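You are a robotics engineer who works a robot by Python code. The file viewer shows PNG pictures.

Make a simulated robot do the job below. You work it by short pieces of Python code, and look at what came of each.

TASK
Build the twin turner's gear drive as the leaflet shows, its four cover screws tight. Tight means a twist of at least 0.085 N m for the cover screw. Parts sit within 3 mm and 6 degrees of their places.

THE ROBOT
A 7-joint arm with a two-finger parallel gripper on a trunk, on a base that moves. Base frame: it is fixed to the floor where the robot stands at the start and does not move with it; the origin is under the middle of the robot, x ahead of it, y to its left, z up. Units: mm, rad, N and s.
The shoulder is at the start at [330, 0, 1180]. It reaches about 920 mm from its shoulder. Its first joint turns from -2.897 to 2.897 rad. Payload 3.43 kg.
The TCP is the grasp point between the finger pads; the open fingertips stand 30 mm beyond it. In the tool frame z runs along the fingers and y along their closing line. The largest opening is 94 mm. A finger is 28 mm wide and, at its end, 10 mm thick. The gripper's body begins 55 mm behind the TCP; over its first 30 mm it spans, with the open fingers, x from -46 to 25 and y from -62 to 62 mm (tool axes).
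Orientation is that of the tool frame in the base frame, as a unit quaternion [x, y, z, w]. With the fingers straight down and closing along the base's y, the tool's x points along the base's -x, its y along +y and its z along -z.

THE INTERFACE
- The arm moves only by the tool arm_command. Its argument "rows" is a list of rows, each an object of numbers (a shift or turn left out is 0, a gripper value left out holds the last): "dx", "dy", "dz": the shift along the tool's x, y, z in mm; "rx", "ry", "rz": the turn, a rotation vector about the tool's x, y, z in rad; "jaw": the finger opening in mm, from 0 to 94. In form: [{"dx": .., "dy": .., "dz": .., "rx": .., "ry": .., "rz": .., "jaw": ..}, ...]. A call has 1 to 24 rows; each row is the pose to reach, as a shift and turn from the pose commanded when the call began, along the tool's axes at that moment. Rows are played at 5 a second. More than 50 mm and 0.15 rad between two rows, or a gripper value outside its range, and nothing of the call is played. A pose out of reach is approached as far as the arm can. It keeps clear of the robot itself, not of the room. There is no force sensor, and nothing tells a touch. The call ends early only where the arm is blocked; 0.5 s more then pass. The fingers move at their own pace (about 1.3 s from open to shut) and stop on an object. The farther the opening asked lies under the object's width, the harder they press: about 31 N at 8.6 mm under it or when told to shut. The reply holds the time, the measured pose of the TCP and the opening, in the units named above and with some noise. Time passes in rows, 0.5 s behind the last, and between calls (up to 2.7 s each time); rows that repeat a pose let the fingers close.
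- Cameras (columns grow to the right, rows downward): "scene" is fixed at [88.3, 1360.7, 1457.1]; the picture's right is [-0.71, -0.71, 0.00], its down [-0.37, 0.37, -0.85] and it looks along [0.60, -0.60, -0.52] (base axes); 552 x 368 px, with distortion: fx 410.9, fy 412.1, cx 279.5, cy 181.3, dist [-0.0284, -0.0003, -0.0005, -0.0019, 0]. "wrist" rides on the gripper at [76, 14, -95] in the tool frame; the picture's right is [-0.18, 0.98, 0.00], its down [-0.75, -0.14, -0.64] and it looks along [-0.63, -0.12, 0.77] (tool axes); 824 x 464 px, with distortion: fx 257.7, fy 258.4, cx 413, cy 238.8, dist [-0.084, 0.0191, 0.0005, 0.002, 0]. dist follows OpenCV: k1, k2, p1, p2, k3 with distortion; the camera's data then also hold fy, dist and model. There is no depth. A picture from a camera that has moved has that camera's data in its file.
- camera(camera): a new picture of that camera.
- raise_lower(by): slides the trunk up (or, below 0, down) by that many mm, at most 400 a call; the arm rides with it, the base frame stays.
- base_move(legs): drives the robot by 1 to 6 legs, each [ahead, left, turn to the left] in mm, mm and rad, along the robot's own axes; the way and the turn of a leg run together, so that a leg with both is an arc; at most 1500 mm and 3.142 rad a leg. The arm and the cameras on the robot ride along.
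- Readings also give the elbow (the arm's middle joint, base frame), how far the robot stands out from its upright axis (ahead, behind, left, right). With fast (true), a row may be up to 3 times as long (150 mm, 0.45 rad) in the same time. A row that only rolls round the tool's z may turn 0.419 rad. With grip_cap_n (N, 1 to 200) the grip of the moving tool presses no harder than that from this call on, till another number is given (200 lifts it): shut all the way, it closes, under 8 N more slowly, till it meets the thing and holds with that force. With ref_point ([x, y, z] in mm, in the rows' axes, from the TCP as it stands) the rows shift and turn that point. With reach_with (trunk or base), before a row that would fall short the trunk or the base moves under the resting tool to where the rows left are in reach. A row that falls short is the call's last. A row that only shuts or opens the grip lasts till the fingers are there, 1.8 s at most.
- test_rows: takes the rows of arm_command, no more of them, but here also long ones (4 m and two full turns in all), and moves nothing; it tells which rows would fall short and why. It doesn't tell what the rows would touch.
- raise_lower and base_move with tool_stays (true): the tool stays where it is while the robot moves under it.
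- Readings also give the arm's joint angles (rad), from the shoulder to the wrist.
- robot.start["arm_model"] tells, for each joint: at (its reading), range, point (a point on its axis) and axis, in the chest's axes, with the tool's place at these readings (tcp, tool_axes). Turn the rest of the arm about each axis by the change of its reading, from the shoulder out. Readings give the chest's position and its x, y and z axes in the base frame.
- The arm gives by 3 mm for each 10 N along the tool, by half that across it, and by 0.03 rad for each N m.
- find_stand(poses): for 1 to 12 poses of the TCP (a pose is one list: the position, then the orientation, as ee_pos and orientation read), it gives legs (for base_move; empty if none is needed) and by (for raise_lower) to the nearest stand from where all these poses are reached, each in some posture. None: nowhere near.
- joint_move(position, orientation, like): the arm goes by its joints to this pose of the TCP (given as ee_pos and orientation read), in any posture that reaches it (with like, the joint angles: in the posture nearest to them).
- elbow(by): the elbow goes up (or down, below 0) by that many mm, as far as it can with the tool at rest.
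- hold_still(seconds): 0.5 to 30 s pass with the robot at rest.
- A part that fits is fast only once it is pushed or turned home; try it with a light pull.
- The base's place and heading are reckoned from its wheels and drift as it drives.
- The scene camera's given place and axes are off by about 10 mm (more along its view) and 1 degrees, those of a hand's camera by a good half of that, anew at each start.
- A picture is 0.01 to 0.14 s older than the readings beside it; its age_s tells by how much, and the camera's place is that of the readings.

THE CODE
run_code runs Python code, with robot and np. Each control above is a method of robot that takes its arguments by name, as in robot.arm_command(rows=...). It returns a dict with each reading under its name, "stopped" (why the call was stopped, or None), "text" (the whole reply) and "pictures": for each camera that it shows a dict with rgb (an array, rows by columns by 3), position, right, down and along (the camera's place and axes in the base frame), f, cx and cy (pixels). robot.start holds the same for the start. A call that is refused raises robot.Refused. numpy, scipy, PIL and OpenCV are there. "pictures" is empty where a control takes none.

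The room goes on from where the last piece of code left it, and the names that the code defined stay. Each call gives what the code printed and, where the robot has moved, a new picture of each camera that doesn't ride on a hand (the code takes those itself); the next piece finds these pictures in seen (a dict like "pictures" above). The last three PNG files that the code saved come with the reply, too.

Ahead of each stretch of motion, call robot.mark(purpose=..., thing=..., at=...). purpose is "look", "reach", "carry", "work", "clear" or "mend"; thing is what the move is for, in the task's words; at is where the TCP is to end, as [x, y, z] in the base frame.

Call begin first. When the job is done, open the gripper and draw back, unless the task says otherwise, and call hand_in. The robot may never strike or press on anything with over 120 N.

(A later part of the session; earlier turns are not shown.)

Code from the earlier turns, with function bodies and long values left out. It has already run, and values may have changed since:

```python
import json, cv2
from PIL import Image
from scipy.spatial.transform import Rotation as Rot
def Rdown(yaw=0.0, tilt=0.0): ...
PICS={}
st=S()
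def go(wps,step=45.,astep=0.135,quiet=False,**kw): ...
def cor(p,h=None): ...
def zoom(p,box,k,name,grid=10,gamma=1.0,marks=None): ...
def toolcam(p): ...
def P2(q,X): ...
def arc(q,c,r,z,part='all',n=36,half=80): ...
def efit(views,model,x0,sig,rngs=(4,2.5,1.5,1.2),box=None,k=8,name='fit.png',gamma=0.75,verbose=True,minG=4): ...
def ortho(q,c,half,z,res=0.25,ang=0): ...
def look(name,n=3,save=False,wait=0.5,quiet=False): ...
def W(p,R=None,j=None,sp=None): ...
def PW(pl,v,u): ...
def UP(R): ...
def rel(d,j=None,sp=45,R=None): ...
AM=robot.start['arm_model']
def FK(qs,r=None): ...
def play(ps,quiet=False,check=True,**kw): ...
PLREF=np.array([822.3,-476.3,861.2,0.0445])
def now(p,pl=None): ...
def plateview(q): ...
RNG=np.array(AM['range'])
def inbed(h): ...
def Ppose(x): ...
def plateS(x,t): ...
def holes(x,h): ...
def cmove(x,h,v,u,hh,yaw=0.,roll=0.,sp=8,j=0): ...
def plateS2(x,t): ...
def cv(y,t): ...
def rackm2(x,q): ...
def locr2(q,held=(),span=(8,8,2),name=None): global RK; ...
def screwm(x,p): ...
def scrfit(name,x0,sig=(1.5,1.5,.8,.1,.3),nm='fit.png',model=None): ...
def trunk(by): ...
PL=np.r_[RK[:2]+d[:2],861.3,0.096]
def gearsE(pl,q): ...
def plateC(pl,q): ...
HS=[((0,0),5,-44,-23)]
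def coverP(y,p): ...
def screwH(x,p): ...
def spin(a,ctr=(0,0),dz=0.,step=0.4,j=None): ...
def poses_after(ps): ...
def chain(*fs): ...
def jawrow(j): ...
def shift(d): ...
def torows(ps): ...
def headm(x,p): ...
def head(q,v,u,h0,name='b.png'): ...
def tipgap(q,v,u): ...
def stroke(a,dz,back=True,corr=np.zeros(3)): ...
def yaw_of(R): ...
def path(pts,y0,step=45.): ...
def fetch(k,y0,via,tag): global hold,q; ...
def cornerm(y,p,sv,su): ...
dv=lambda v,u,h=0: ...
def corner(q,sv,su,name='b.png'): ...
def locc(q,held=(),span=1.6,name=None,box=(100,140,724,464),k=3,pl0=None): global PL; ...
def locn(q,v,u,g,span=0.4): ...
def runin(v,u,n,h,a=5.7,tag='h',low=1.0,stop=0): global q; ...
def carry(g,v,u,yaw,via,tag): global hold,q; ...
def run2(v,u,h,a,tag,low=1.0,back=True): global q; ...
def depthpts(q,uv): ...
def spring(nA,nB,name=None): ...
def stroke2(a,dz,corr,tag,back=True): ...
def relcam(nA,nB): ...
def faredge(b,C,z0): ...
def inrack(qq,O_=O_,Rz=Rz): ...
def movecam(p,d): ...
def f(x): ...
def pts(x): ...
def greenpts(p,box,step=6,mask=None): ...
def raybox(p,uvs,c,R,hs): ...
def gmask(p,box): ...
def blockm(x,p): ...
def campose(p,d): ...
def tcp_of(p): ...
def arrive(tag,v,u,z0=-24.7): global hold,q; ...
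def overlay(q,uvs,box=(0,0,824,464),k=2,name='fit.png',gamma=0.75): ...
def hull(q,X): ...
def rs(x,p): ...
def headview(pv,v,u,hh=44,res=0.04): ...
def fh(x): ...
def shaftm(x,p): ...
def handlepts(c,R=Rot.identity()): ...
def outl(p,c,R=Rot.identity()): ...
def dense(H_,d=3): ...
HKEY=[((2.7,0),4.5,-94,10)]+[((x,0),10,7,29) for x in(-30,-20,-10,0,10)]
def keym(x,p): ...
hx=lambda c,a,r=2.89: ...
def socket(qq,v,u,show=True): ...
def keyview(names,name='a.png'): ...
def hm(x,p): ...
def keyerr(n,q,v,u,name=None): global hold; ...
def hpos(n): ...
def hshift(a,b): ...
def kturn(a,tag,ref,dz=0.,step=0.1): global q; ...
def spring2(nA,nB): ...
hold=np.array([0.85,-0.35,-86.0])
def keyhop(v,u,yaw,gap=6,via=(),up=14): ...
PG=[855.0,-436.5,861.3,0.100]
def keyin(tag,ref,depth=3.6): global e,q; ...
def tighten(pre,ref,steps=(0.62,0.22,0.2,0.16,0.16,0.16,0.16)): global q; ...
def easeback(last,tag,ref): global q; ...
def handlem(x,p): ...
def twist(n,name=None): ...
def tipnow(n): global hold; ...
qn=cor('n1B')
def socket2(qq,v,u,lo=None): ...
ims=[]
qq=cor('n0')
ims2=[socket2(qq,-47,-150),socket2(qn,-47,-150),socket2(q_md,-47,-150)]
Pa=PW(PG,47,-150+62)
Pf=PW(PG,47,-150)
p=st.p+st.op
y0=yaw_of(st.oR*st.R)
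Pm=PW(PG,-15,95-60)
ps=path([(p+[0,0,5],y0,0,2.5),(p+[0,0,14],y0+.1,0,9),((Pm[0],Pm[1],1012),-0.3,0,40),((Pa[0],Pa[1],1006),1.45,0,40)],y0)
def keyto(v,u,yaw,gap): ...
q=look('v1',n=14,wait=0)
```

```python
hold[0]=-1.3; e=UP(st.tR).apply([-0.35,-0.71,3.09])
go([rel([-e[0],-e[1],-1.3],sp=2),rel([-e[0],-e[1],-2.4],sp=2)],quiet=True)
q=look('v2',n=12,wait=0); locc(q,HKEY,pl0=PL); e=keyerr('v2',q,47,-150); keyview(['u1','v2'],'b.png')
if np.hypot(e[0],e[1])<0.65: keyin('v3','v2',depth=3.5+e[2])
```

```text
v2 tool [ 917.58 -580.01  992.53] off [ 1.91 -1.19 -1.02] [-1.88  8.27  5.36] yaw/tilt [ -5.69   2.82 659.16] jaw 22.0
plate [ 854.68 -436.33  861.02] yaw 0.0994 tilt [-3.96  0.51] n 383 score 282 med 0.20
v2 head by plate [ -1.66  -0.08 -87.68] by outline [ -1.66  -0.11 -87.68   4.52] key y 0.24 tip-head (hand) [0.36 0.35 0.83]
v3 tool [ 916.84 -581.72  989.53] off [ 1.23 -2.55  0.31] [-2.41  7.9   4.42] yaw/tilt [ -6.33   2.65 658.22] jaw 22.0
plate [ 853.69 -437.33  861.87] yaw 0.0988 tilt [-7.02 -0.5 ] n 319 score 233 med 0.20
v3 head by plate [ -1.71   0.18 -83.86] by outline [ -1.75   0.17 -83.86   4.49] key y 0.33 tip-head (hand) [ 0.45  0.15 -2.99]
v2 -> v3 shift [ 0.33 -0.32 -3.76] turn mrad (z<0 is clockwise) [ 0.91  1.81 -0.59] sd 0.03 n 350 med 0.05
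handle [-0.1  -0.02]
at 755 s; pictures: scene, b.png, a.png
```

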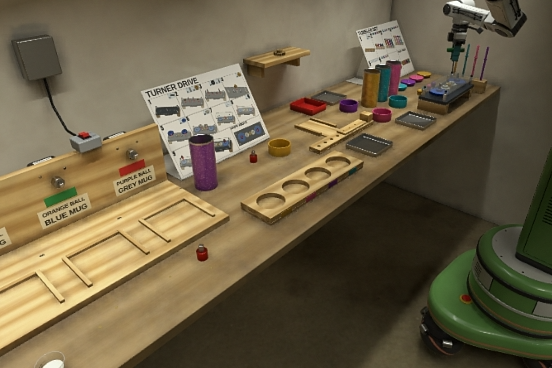

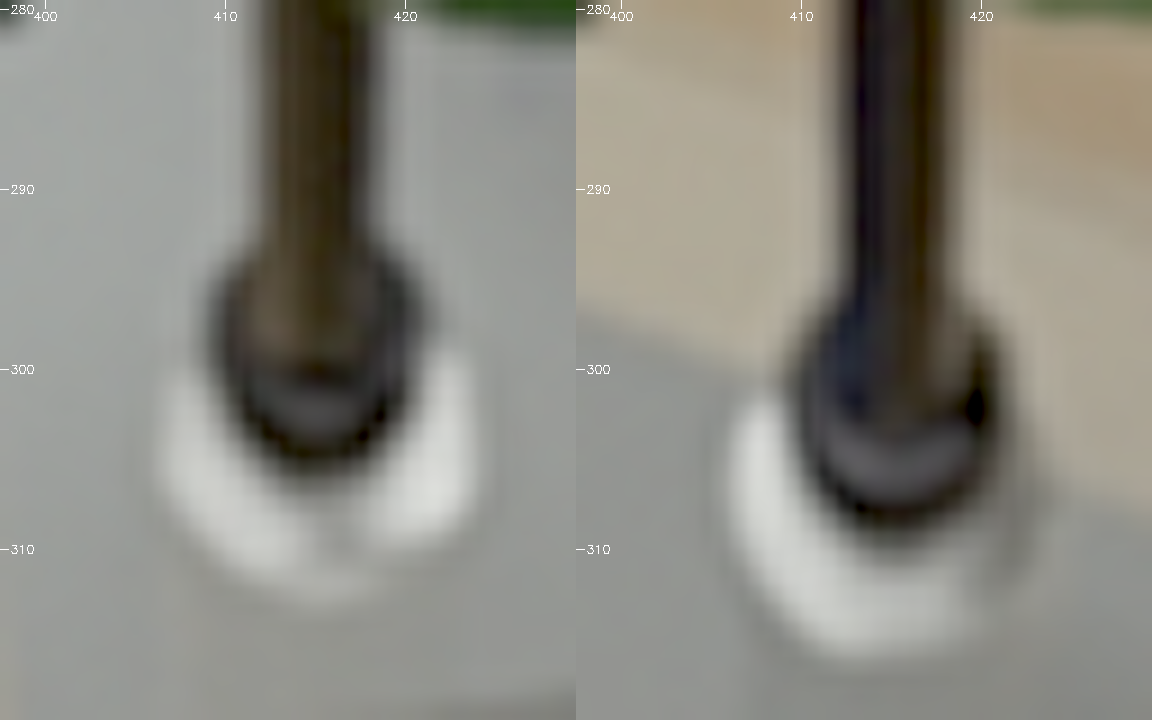

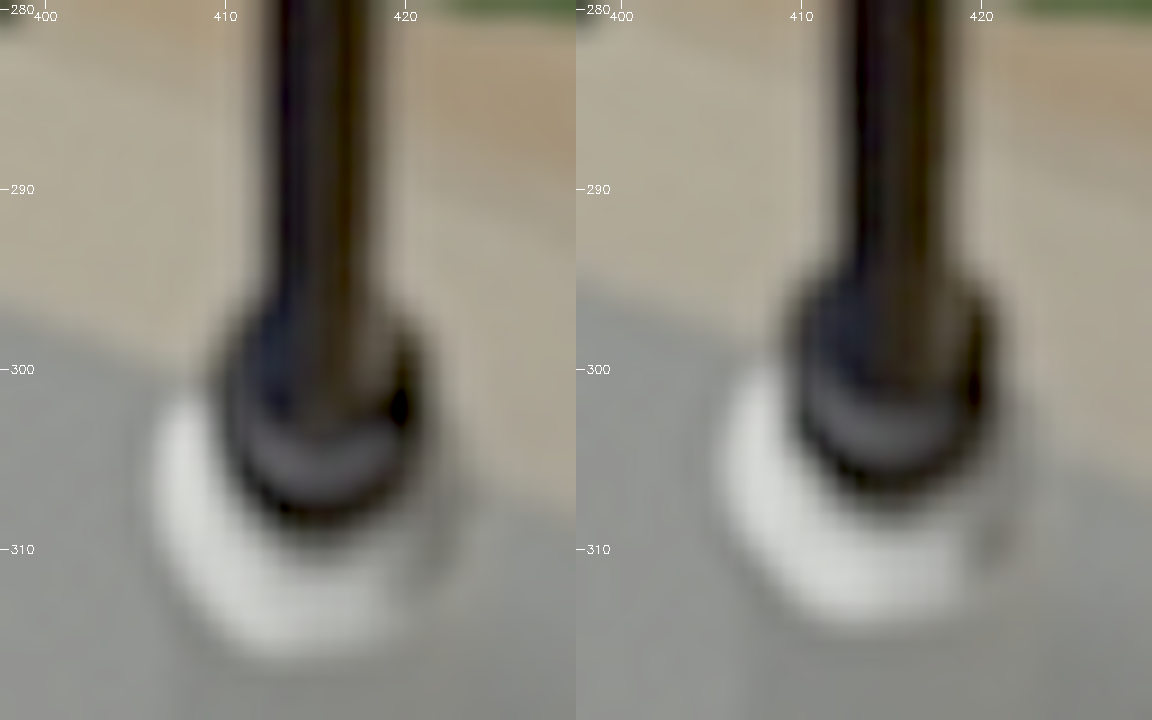

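```python
def tighten(pre,ref,first=0.95):
    global q
    tw0=twist(ref)[3]*1000; a=first; print('start twist',tw0)
    for i in range(7):
        tag='%s%d'%(pre,i); kturn(a,tag,ref,dz=-0.5 if i==0 else -0.05,step=0.09); tw=twist(tag)[3]*1000-tw0; print('   twist %.1f'%tw)
        if tw>25 and st.r['grip_width']>PICS[ref]['jaw']+0.25: return tag,True
        if tw>34 or st.r['grip_width']>PICS[ref]['jaw']+1.0: return tag,False
        a=0.5 if tw<7 else 0.38 if tw<15 else 0.25
    return tag,False
hold[0]=-1.55
last,ok=tighten('va','v3')
if ok: easeback(last,'vb','v3'); print(twist('vb')); tipnow('vb')
```

```text
start twist 0.2338721096295267
va0 yaw -0.30 jaw 22.1 handle px [2.48 0.38] read yaw less commanded 11.9 off [ 1.16 -0.9   0.03]
   twist 18.3
va1 yaw -0.55 jaw 22.5 handle px [3.4  0.19] read yaw less commanded 17.1 off [ 1.44 -0.87 -0.96]
   twist 29.8
jaw 22.3 [1.34 0.95]
va1 -> vb shift [ 0.14 -0.76  0.12] turn 74.5, commanded 90.0, lag gained -15.5 mrad n 207 med 0.10
[ 2.6  -0.3  17.44  0.01  0.48]
head in hand [ -1.58   0.05 -84.36   4.54]
at 759 s; pictures: scene, a.png, b.png
```

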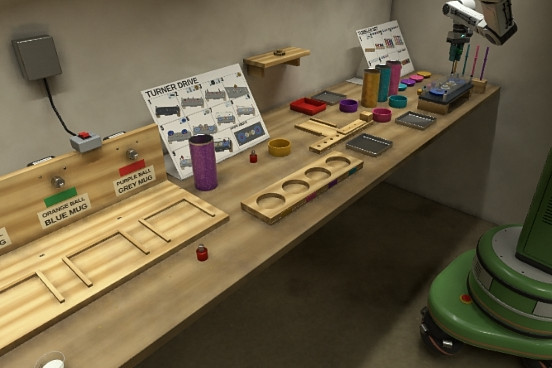

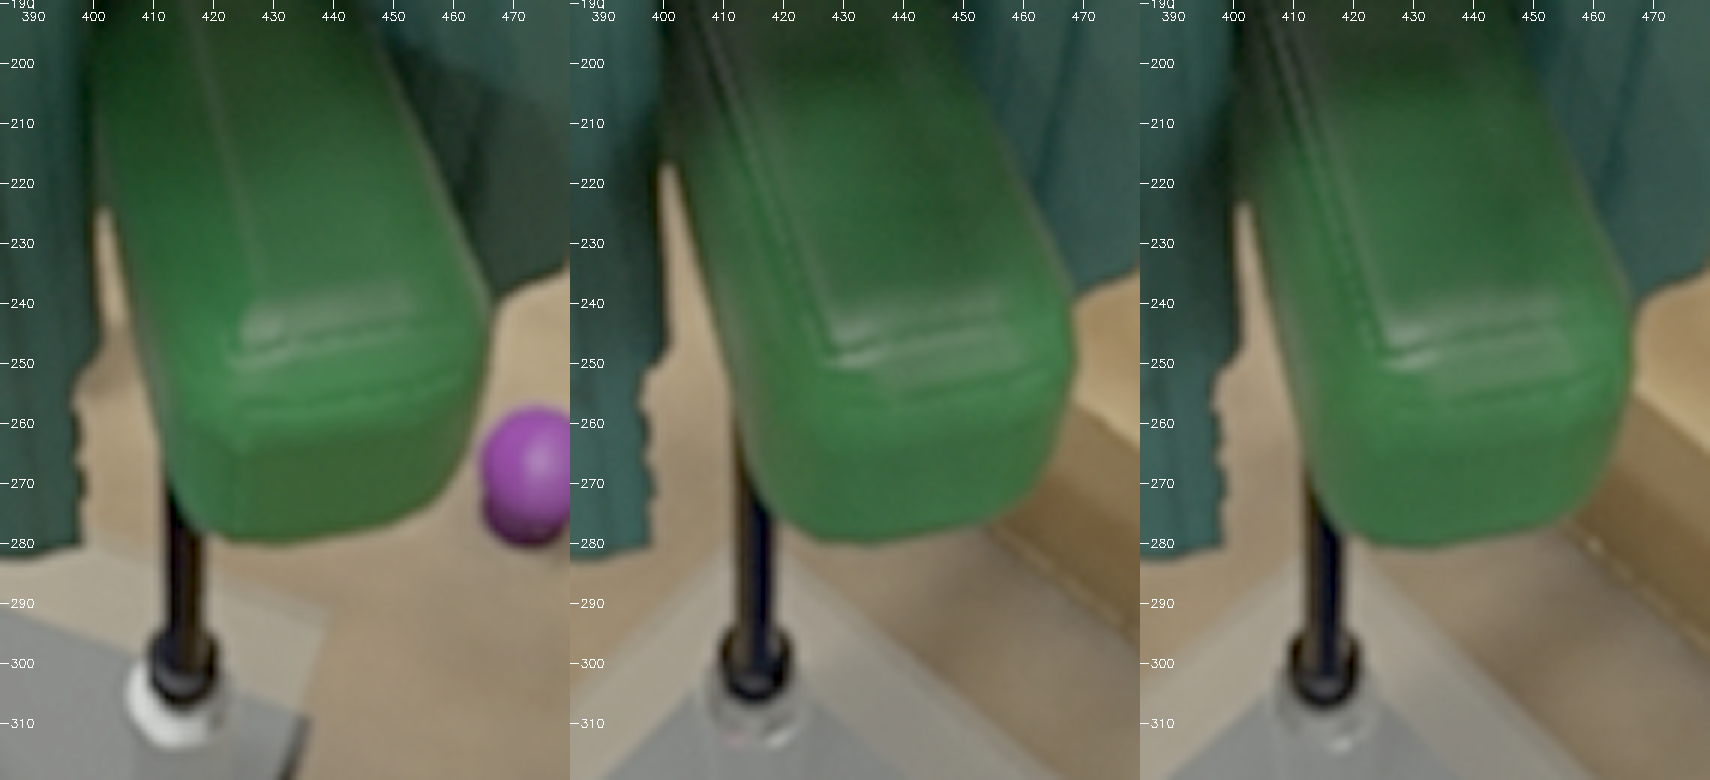

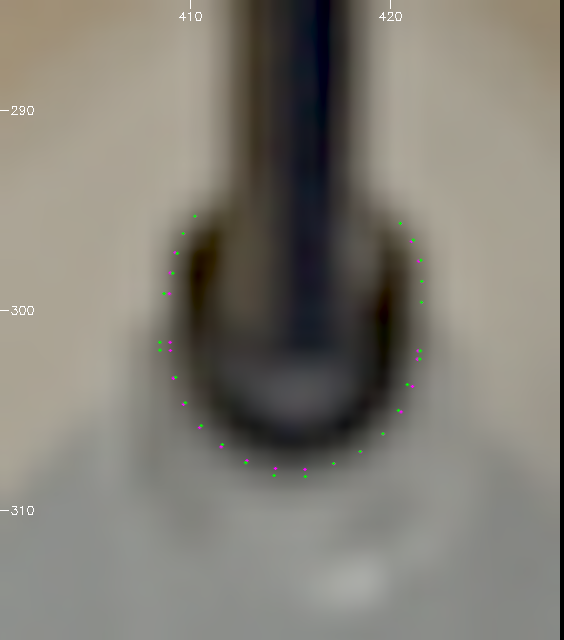

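```python
VU=(-47,-150); keyhop(-47,-150,-0.41,gap=4.5,up=11)
q=look('w0',n=12,wait=0); hold[2]=twist('w0')[2]-104.8; locc(q,HKEY,pl0=PG); e=keyerr('w0',q,*VU)
assert e[2]>1.8 and np.hypot(e[0],e[1])<4
go([rel([-e[0],-e[1],(-e[2]+0.7)/2],sp=2.5),rel([-e[0],-e[1],-e[2]+0.7],sp=2)],quiet=True)
q=look('w1',n=12,wait=0); locc(q,HKEY,pl0=PL); e=keyerr('w1',q,*VU); keyview(['v2','w0','w1'],'b.png')
```

```text
t 760.8 tcp [ 824.8 -590.6  995.7] err [ 3.2  -1.35 -1.07] rerr(mrad) [3.61 2.98 1.2 ] jaw 22.3 stop None
  q [-1.312, -0.84, 1.943, 1.534, 0.798, -1.815, -0.12] elbow [591.9, -346.8, 1146.5] base [300.8, -62.6, 0.006] trunk [-580.0, 30.0]
w0 tool [ 823.53 -591.14  995.82] off [ 1.93 -1.89 -0.95] [2.57 3.98 1.8 ] yaw/tilt [  -1.23   -1.25 -414.18] jaw 22.3
plate [ 855.02 -436.76  860.19] yaw 0.0996 tilt [-0.92  2.08] n 308 score 240 med 0.20
w0 head by plate [ -0.92   0.05 -91.72] by outline [ -0.61   0.01 -91.72   4.57] key y 0.23 tip-head (hand) [-0.96  0.22  4.39]
w1 tool [ 823.81 -593.06  992.5 ] off [ 1.42 -3.22 -0.59] [1.57 5.07 1.39] yaw/tilt [  -2.45   -0.38 -414.59] jaw 22.3
plate [ 854.63 -437.49  859.95] yaw 0.0995 tilt [-1.49  2.18] n 307 score 237 med 0.20
w1 head by plate [ -1.96   0.89 -88.61] by outline [ -1.69   0.84 -88.61   4.53] key y 0.18 tip-head (hand) [ 0.11 -0.66  1.27]
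at 762 s; pictures: scene, b.png
```

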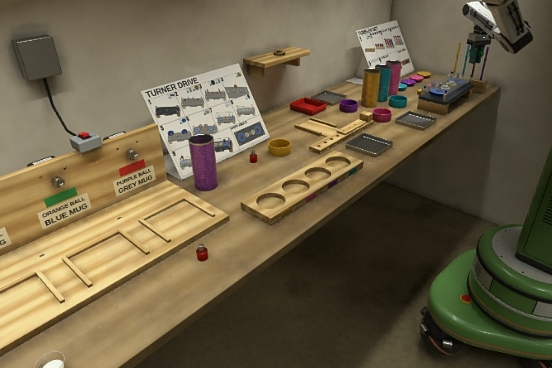

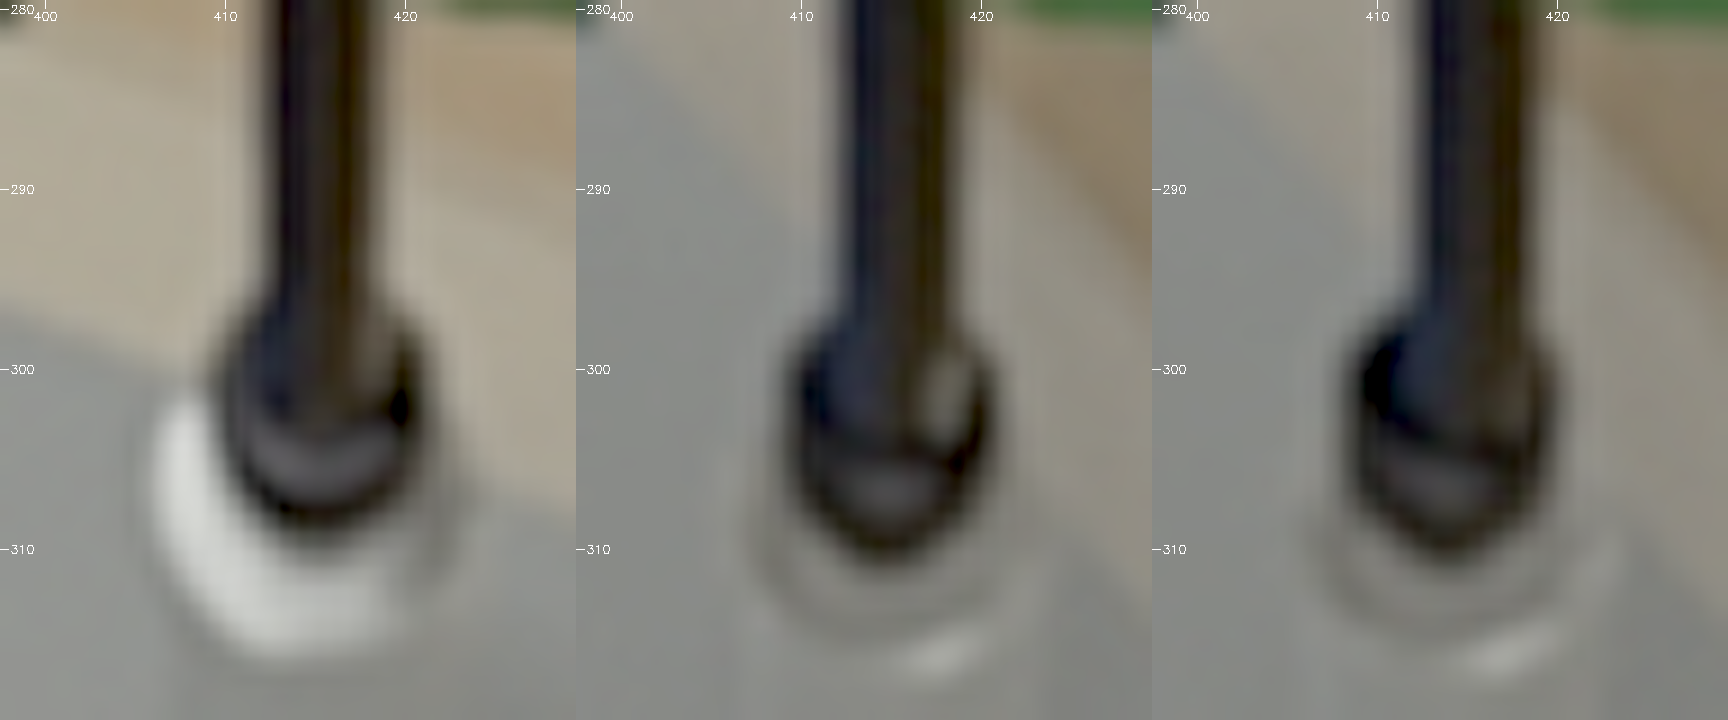

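```python
robot.mark(purpose='work',thing='cover screw',at=[float(st.tp[0]),float(st.tp[1]),float(st.tp[2]-4.5)])
go([rel([-e[0]*.85,-e[1]*.85,-0.6],sp=1.2),rel([-e[0]*.85,-e[1]*.85,-e[2]-3.5],sp=1.0)],quiet=True)
q=look('w2',n=12,wait=0); locc(q,HKEY,pl0=PL); e=keyerr('w2',q,*VU); x=spring('w1','w2'); print('handle',hshift('w1','w2')); keyview(['w1','w2'],'c.png')
if x[2]<-3.4 and abs(hshift('w1','w2')[1])<0.6:
    last,ok=tighten('wa','w2',first=1.05)
    if ok: easeback(last,'wb','w2'); print(twist('wb')); tipnow('wb')
```

```text
w2 tool [ 822.9  -592.06  987.66] off [ 0.37 -2.77 -0.65] [1.63 4.02 1.26] yaw/tilt [  -2.17   -1.41 -414.72] jaw 22.3
plate [ 853.35 -437.35  859.71] yaw 0.0994 tilt [-0.69  1.52] n 299 score 234 med 0.20
w2 head by plate [ -1.97   0.08 -84.02] by outline [ -1.71   0.04 -84.02   4.54] key y 0.10 tip-head (hand) [ 0.14  0.06 -3.32]
w1 -> w2 shift [ 0.77  0.69 -5.02] turn mrad (z<0 is clockwise) [0.51 2.16 0.23] sd 0.04 n 309 med 0.06
handle [-0.04  0.03]
start twist 6.058837475240741
wa0 yaw -1.47 jaw 22.6 handle px [ 3.11 -0.9 ] read yaw less commanded 8.1 off [ 3.17 -1.67  0.13]
   twist 34.6
jaw 21.9 [ 0.34 -0.46]
wa0 -> wb shift [-0.87 -0.85 -0.22] turn 81.2, commanded 90.0, lag gained -8.8 mrad n 152 med 0.10
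[ 2.6  -0.3  17.34  0.01  0.57]
head in hand [ -1.73  -0.1  -84.46   4.52]
at 767 s; pictures: scene, c.png, a.png, b.png
```

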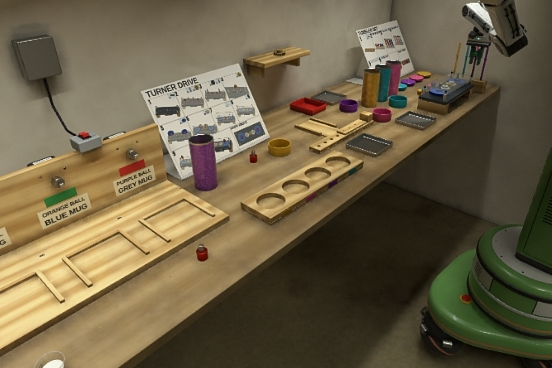

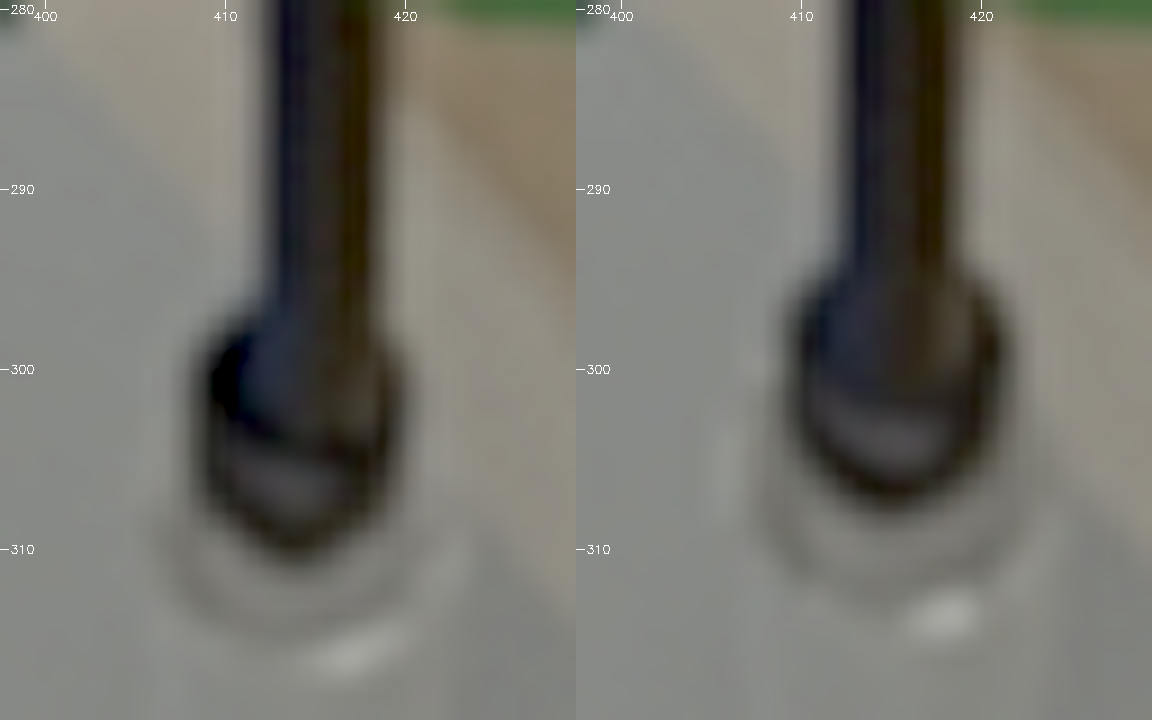

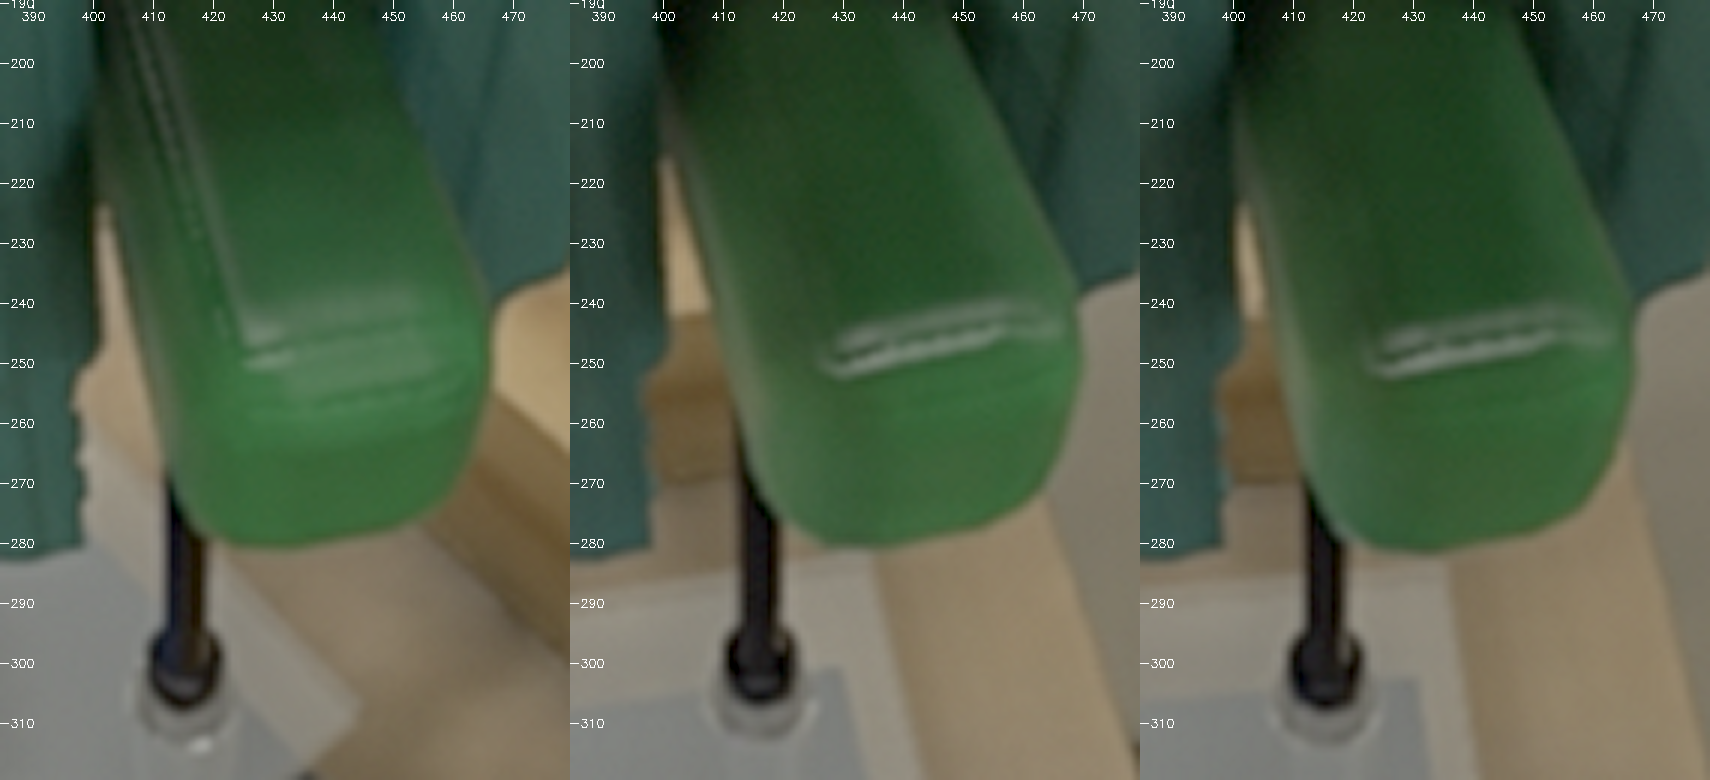

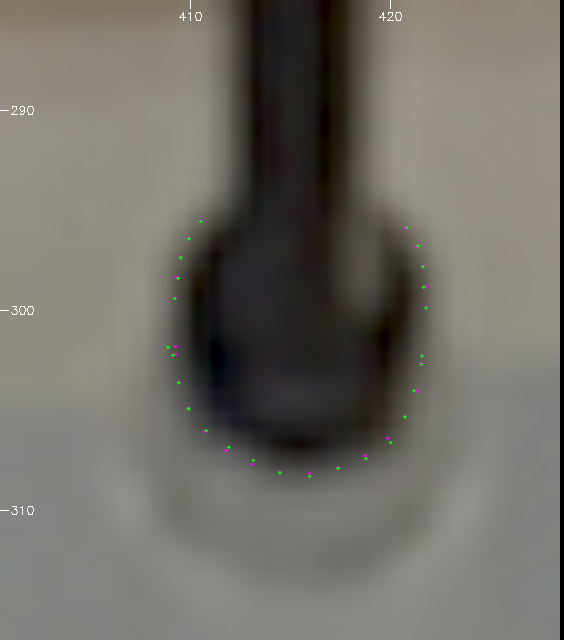

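```python
RK=np.array([922.0,353.4,816.8,0.098]); Hh=PW(RK,0.9,-313.45); T=np.array([Hh[0],Hh[1],RK[2]+31.7+14])-UP(Rdown(0.098)).apply(hold)
robot.mark(purpose='carry',thing='hex key',at=[float(Hh[0])-3,float(Hh[1]),893])
p=st.p+st.op; y0=yaw_of(st.oR*st.R)
ps=path([(p+[0,0,5],y0,0,2.5),(p+[0,0,14],y0,0,9),(p+[14,22,34],y0+.14,0,35),((905,-300,1024),-0.4,0,45),((935,-90,1012),0.098,0,45),((T[0]-2,T[1]-12,T[2]+22),0.098,0,45),(T,0.098,0,14)],y0); print(len(ps))
tt=robot.test_rows(rows=torows(ps))['text']; print(tt)
if 'every row' in tt:
    play(ps); q=look('x0',n=12,wait=0); locr2(q,HKEY,span=(4,4,2)); print('hole in hand',UP(st.tR).inv().apply(q['at'](0.9,-313.45,31.7)-st.tp)); zoom('x0',(385,270,450,330),12,'a.png',gamma=0.7,marks=[(P2(q,q['at'](0.9,-313.45,31.7)[None]),(255,0,255))])
```

```text
21
every row is in reach
t 771.2 tcp [953.8  44.9 946.8] err [-0.47  0.45 -2.07] rerr(mrad) [-5.    1.44  3.14] jaw 21.9 stop None
  q [-2.145, -0.806, 1.119, 2.251, 0.719, -1.765, 1.255] elbow [795.8, -254.7, 1115.8] base [300.8, -62.6, 0.007] trunk [-580.0, 30.0]
x0 tool [952.71  42.49 947.74] off [-1.56 -1.97 -1.12] [-4.11  2.72  3.76] yaw/tilt [ -3.04  -2.77 102.63] jaw 21.9
fit [920.99 353.2  817.47   0.1   -3.72   0.26] sd [0.53 0.22 0.41 0.   1.18 2.33] med px 0.18 n 175 / 204
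hole in hand [ -0.49  -1.5  -98.56]
at 771 s; pictures: scene, a.png
```

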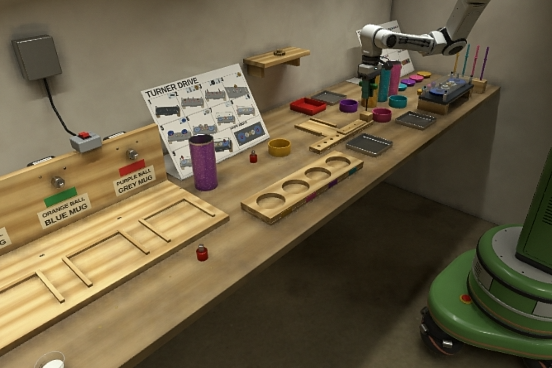

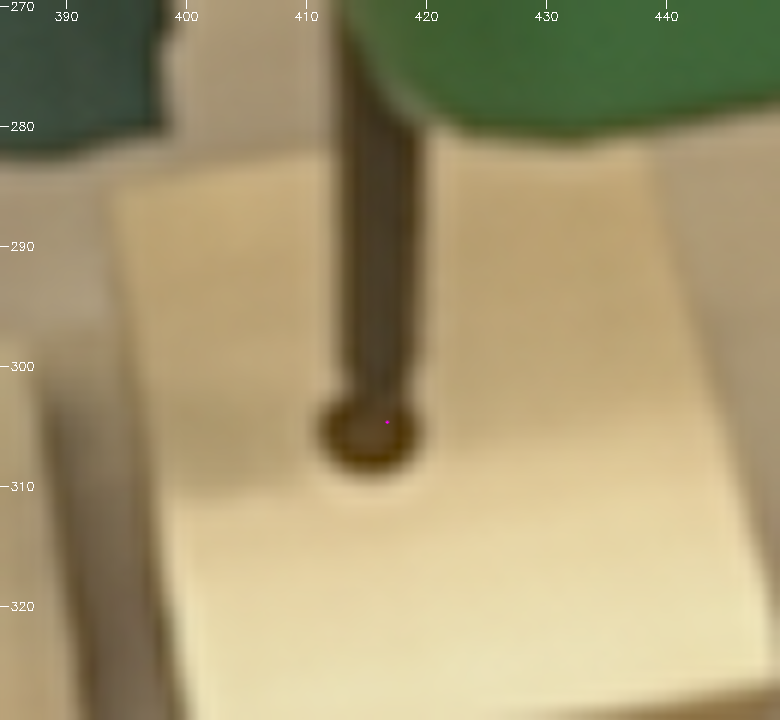

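```python
def holeerr(n,z):
    t=toolcam(n); x=efit([t],lambda x,p:arc(p,x[:2],x[3],x[2],(-110,110),n=30),[-1,-0.3,z,3.2],[2,2,.02,.15],rngs=(2.5,1.5,1.2),name='a.png',k=20,box=(14,16),verbose=False)
    xk=efit([t],keym,[hold[0],hold[1],-92.4,0,2.4],[.01,1,.01,.004,.3],rngs=(2,1.2),name=None,verbose=False); hold[1]=xk[1]
    print('hole',x,'tip',hold,'tip-hole (hand)',hold-x[:3]); return x[:3]
hh=holeerr('x0',-98.56); Hw=st.tp+UP(st.tR).apply(hh)
Rt=Rot.from_rotvec(UP(st.tR).apply([0,-0.033,0])); e=st.tp+(Rt*UP(st.tR)).apply(hold)-Hw
go([rel([-e[0],-e[1],-e[2]+4.5],sp=4,R=Rt*st.R),rel([-e[0],-e[1],-e[2]+1.5],sp=3,R=Rt*st.R)],quiet=True)
q=look('x1',n=12,wait=0); locr2(q,HKEY,span=(2,2,2)); g=UP(st.tR).inv().apply(q['at'](0.9,-313.45,31.7)-st.tp); hh=holeerr('x1',g[2])
```

```text
hole [ -0.83  -0.36 -98.56   3.17] tip [ -1.73  -0.34 -87.46] tip-hole (hand) [-0.9   0.02 11.1 ]
x1 tool [951.81  42.21 938.26] off [-0.52 -1.98 -1.02] [-6.74  2.35  2.77] yaw/tilt [ -3.88 -35.97 101.85] jaw 21.9
fit [921.93 353.74 816.4    0.1   -4.47  -0.53] sd [0.5  0.23 0.34 0.   1.06 2.3 ] med px 0.19 n 157 / 204
hole [ -1.91   0.05 -90.07   3.25] tip [ -1.73  -0.33 -87.46] tip-hole (hand) [ 0.18 -0.38  2.61]
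at 772 s; pictures: scene, a.png
```

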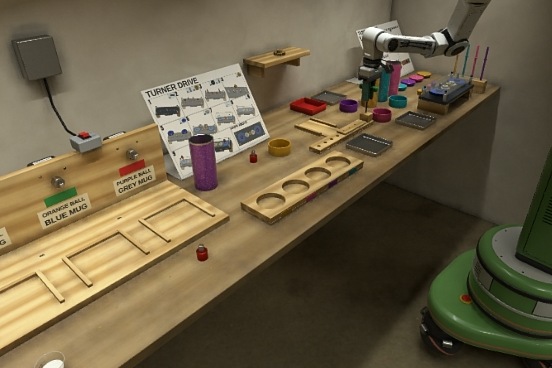

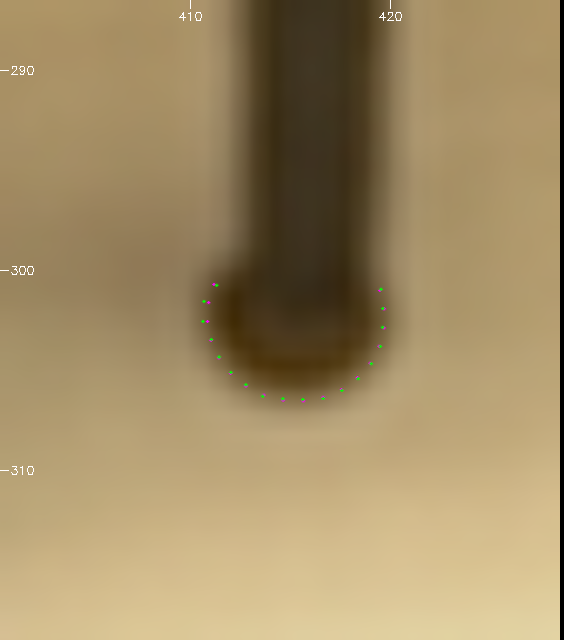

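```python
d=UP(st.tR).apply([-0.1,0.35,0]); d[2]=0
go([rel(d+[0,0,-1.5],sp=1.5),rel(d+[0,0,-7.5],sp=2)],quiet=True)
q=look('x2',n=8,wait=0); x=spring('x1','x2'); hs=hshift('x1','x2'); print(hs)
if x[2]<-6.3 and abs(hs[1])<0.6:
    go([rel([0,0,-31],sp=6.5),rel([0,0,-37.3],sp=3.2)],quiet=True)
    q=look('x3',n=8,wait=0); locr2(q,HKEY,span=(2,2,2)); print(UP(st.tR).inv().apply(q['at'](0.9,-313.45,31.7)-st.tp),hshift('x1','x3'),twist('x3'))
    Image.fromarray(np.hstack([zoom(n,(370,200,480,330),7,None,gamma=0.6) for n in('s3','x3')])).save('a.png')
```

```text
x2 tool [951.45  43.18 930.33] off [-0.74 -1.35 -1.45] [-5.39  5.1   2.11] yaw/tilt [ -2.42 -33.29 101.17] jaw 21.9
x1 -> x2 shift [ 0.55  0.02 -7.92] turn mrad (z<0 is clockwise) [ 1.94 10.73 -0.05] sd 0.05 n 235 med 0.09
[-0.31 -0.03]
x3 tool [951.31  41.54 892.68] off [-0.88 -2.99 -1.8 ] [-6.05  3.26  1.14] yaw/tilt [ -3.19 -35.1  100.21] jaw 21.9
fit [922.77 353.28 815.13   0.1   -1.39   0.9 ] sd [0.38 0.28 0.36 0.   1.41 2.14] med px 0.19 n 112 / 204
[  0.92  -0.36 -45.97] [-0.4   0.24] [ 2.6  -0.3  17.26  0.    0.54]
at 775 s; pictures: scene, a.png
```

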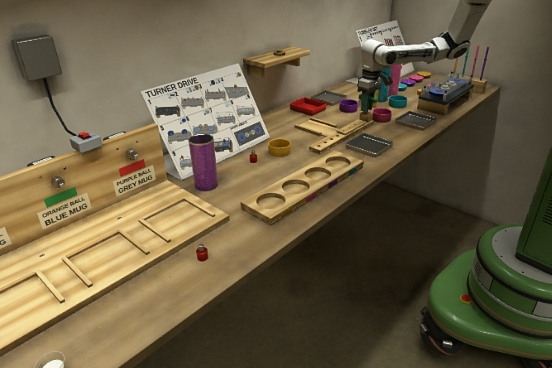

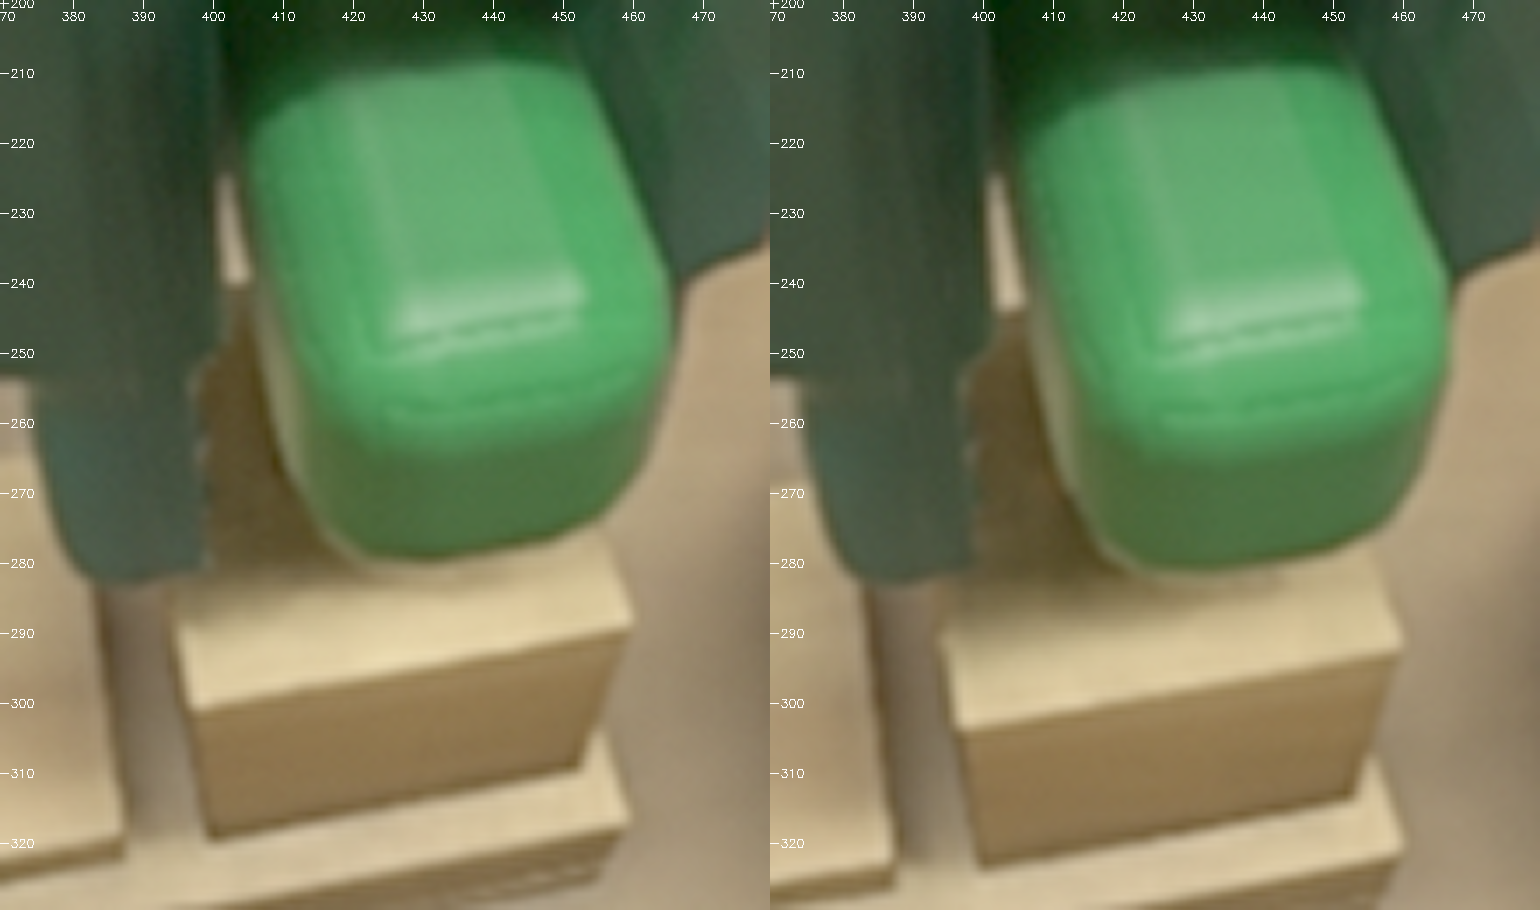

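```python
go([rel([0,0,-0.9],sp=1)],quiet=True)
robot.mark(purpose='clear',thing='hex key',at=[float(st.tp[0]),float(st.tp[1]),975])
play(jawrow(36)(),quiet=True,grip_cap_n=200)
p=st.p+st.op; R0_=Rdown(0.098)
go([W(p+[0,0,25],R0_,36,12),W(p+[0,0,80],R0_,42,28)])
q=look('x4',n=8,wait=0,save=True)
print(now([1044,524,830]),now([760,950,830]),now([1040,415,830]),now([1030,745,830]))
```

```text
t 778.1 tcp [954.5  42.9 971.2] err [ 2.3  -1.63 -2.38] rerr(mrad) [ 0.13 -0.46  5.15] jaw 42.1 stop None
  q [-2.159, -0.838, 1.166, 2.314, 0.778, -1.805, 1.292] elbow [804.1, -260.3, 1127.4] base [300.8, -62.6, 0.006] trunk [-580.0, 30.0]
x4 tool [951.89  43.95 971.91] off [-0.3  -0.57 -1.67] [-1.41  1.45  3.87] yaw/tilt [  4.56  -2.03 100.73] jaw 42.1
[1019.81  573.61  830.  ] [712.85 983.38 830.  ] [1021.79  464.56  830.  ] [993.69 793.51 830.  ]
at 778 s; pictures: scene, x4.png
```

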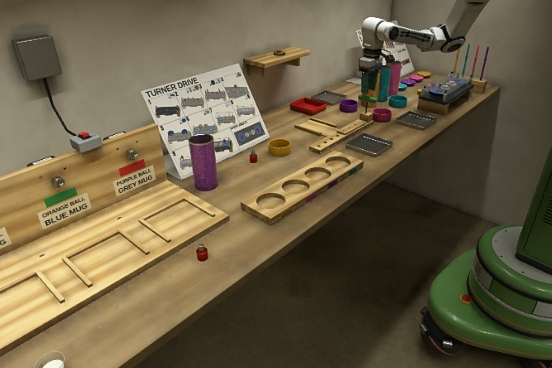

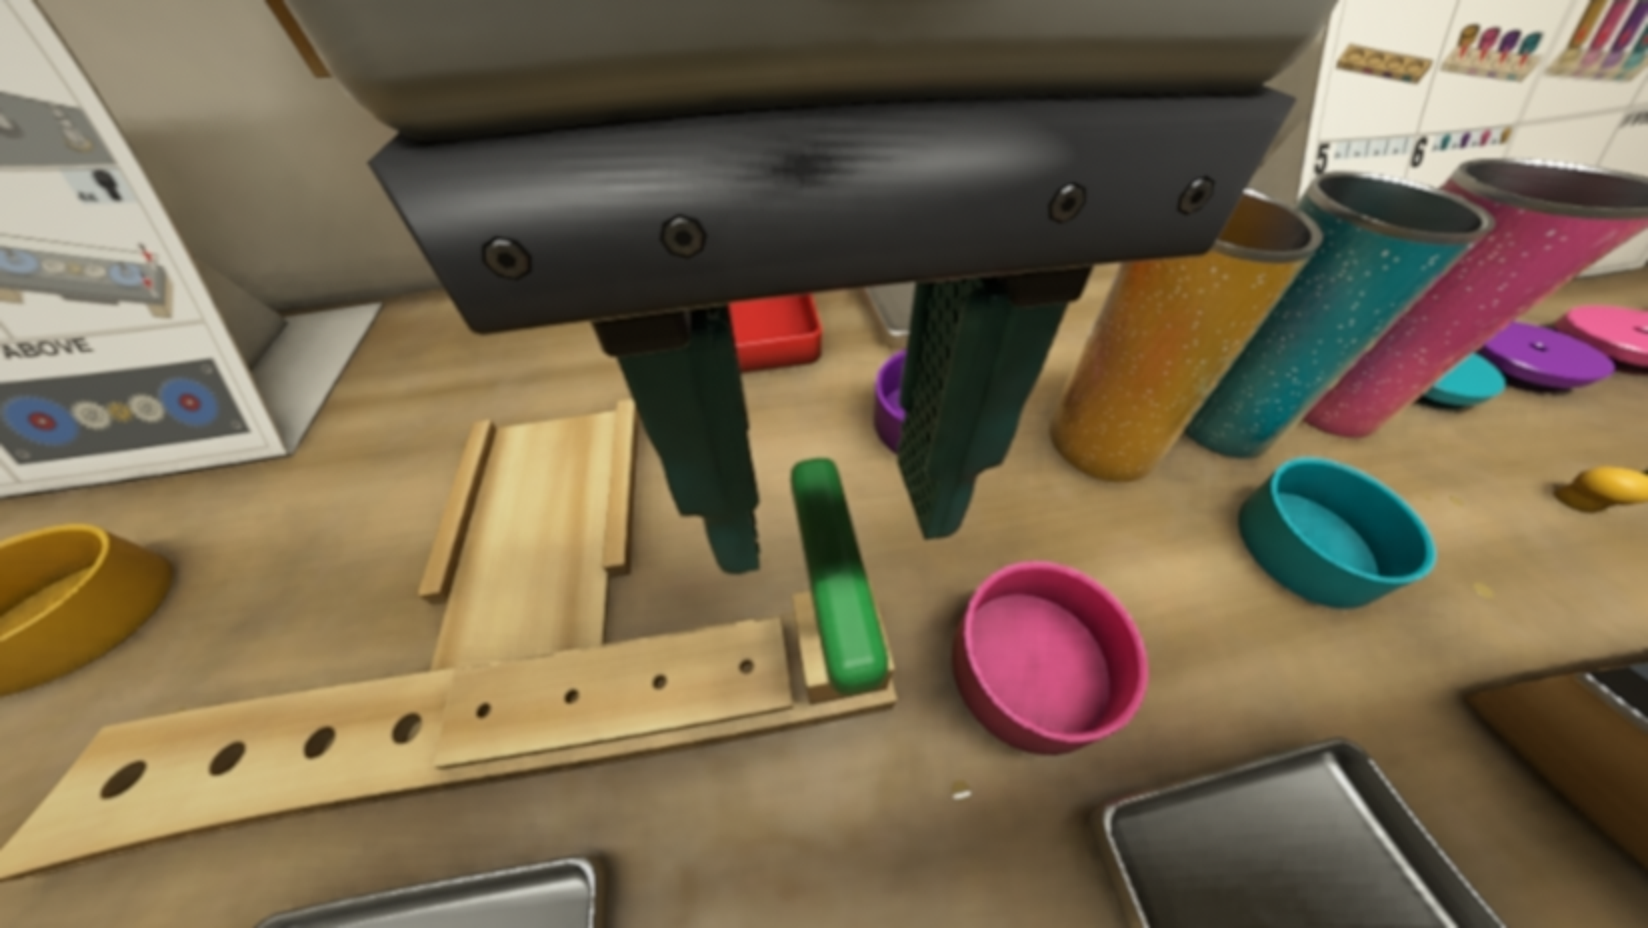

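```python
def tstand(bx,by,pts):
    d=np.array([bx-300.8,by+62.6,0]); ps=[]
    for p,y in pts: ps.append((np.array(p,float)-d,Rdown(y),42))
    print((bx,by),robot.test_rows(rows=torows(ps))['text'][:330])
R2=now([1044,524,830])[:2]; R1=now([760,950,830])[:2]; SR=PW(PG,0,-100); SL=PW(PG,0,100); print(R2,R1,SR,SL)
for b in((300,60),(340,70),(370,70),(370,110)):
    tstand(*b,[((960,300,950),0.3),((*R2,900),0.6),((*R2,835),0.6),((*R2,900),0.6),((960,300,960),0.3),((950,0,990),0.1),((900,-300,990),0.1),((*SR,970),0.1),((*SR,935),0.1)])
for b in((300,470),(250,470),(250,550),(200,550)):
    tstand(*b,[((900,700,970),0.5),((*R1,900),1.0),((*R1,835),1.0)])
```

```text
[1019.81  573.61] [712.85 983.38] [ 864.98 -536.  ] [ 845.02 -337.  ]
(300, 60) would fall short: row 2, 3, 4, 5 (row 2: joint 1 at its end (1 is at the shoulder); short by 223.0 mm and 0.227 rad; another posture of the arm reaches the last pose; with reach_with the robot looks for a place from which the rows are in reach)
(340, 70) would fall short: row 2, 3, 4, 5 (row 2: joint 1 at its end (1 is at the shoulder); short by 205.0 mm and 0.209 rad; another posture of the arm reaches the last pose; with reach_with the robot looks for a place from which the rows are in reach)
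(370, 70) would fall short: row 2, 3, 4, 5 (row 2: joint 1 at its end (1 is at the shoulder); short by 200.0 mm and 0.209 rad; another posture of the arm reaches the last pose; with reach_with the robot looks for a place from which the rows are in reach)
(370, 110) would fall short: row 2, 3, 4, 5 (row 2: joint 1 at its end (1 is at the shoulder); short by 159.0 mm and 0.175 rad; another posture of the arm reaches the last pose; with reach_with the robot looks for a place from which the rows are in reach)
(300, 470) would fall short: row 2, 3 (row 2: joint 1 at its end (1 is at the shoulder); short by 240.0 mm and 0.332 rad; another posture of the arm reaches the last pose; with reach_with the robot looks for a place from which the rows are in reach)
(250, 470) would fall short: row 2, 3 (row 2: joint 1 at its end (1 is at the shoulder); short by 248.0 mm and 0.349 rad; another posture of the arm reaches the last pose; with reach_with the robot looks for a place from which the rows are in reach)
(250, 550) would fall short: row 2, 3 (row 2: joint 1 at its end (1 is at the shoulder); short by 135.0 mm and 0.192 rad; another posture of the arm reaches the last pose; with reach_with the robot looks for a place from which the rows are in reach)
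(200, 550) would fall short: row 2, 3 (row 2: joint 1 at its end (1 is at the shoulder); short by 146.0 mm and 0.209 rad; another posture of the arm reaches the last pose; with reach_with the robot looks for a place from which the rows are in reach)
at 778 s; pictures: scene
```

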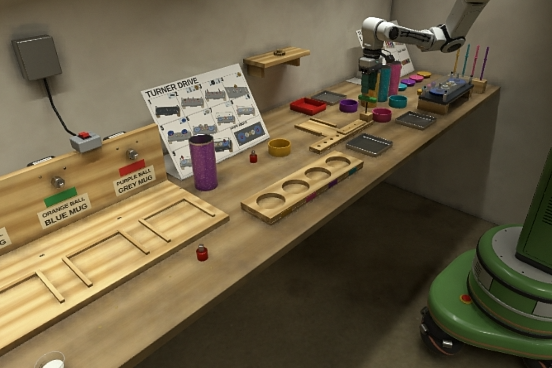

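```python
print(AM); print(PLREF)
b=np.array([300.8,-62.6]); print('base in REF',np.array(PLREF[:2])+Rot.from_euler('z',PLREF[3]-PL[3]).apply([*(b-PL[:2]),0])[:2])
```

```text
{'at': [-1.80066, 1.53467, 1.12277, 1.86174, -1.66993, -2.0101, -0.0754], 'range': [[-2.86234, 2.86234], [-1.15192, 2.16421], [-2.56563, 2.56563], [0.03491, 2.56563], [-2.86234, 2.86234], [-2.00713, 2.00713], [-3.00197, 3.00197]], 'point': [[-0.1, -0.2, 100.3], [-0.1, -0.2, 0.3], [-25.5, 108.1, -3.8], [-51.8, 369.1, 3.1], [44.5, 399.3, 51.3], [241.5, 319.7, 146.4], [241.5, 319.7, 76.4]], 'axis': [[0.0001, 0.0002, -1.0], [0.9737, 0.2278, 0.0001], [-0.2276, 0.9731, -0.0361], [0.4293, 0.0671, -0.9007], [0.9026, -0.068, 0.4252], [-0.0751, -0.9972, -0.0001], [-0.0001, 0.0001, -1.0]], 'slides': [False, False, False, False, False, False, False], 'tcp': [241.5, 319.7, -58.6], 'tool_axes': [[-1.0, -0.0003, 0.0001], [-0.0003, 1.0, 0.0001], [-0.0001, 0.0001, -1.0]]}
[ 822.3  -476.3   861.2     0.04]
base in REF [291.15 -71.78]
at 778 s; pictures: none, as the robot has not moved
```

```python
def trace(q0,r,sgn,n=60,h=0.08):
    p,R=FK(q0,r)[2:]; q_=np.array(q0,float); out=[]; prev=None
    for k in range(n):
        P_,Ax,pp,RR=FK(q_,r); J=np.r_[np.cross(Ax,pp-P_).T,300*Ax.T]; nv=np.linalg.svd(J)[2][-1]
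        nv*=np.sign(nv@prev) if prev is not None else sgn*np.sign(nv[0]); prev=nv
        q_=q_+h*nv
        for it in range(3):
            P_,Ax,pp,RR=FK(q_,r); J=np.r_[np.cross(Ax,pp-P_).T,300*Ax.T]; q_=q_+np.linalg.pinv(J)@np.r_[p-pp,300*(R*RR.inv()).as_rotvec()]
        ok=((q_>RNG[:,0])&(q_<RNG[:,1]))
        out.append((q_.copy(),FK(q_,r)[0][3],ok))
        if not ok.all(): break
    return out
qc=st.r['joint angles']
for s in(1,-1):
    o=trace(qc,st.r,s)
    for a,b,c in o[::5]+[o[-1]]: print(s,a.round(2),b.round(),np.where(~c)[0]+1)
for tgt,yw in(((*R2,835),0.3),((*R1,835),1.0)):
    print(robot.find_stand(poses=[[*map(float,tgt),*map(float,Rdown(yw).as_quat())]])['text'][:300])
```

```text
1 [-2.14 -0.79  1.18  2.31  0.75 -1.84  1.26] [ 797. -255. 1113.] []
1 [-2.07 -0.56  1.25  2.29  0.59 -2.01  1.06] [ 751. -207. 1063.] [6]
1 [-2.07 -0.56  1.25  2.29  0.59 -2.01  1.06] [ 751. -207. 1063.] [6]
-1 [-2.18 -0.89  1.15  2.32  0.8  -1.76  1.33] [ 817. -269. 1137.] []
-1 [-2.27 -1.12  1.06  2.33  0.9  -1.54  1.49] [ 867. -288. 1207.] []
-1 [-2.3  -1.17  1.04  2.33  0.92 -1.5   1.52] [ 877. -289. 1222.] [2]
legs: [[75.0, 225.0, 0.0]]
by: -100.0
legs: [[75.0, 525.0, 0.0]]
by: -100.0
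at 778 s; pictures: scene
```

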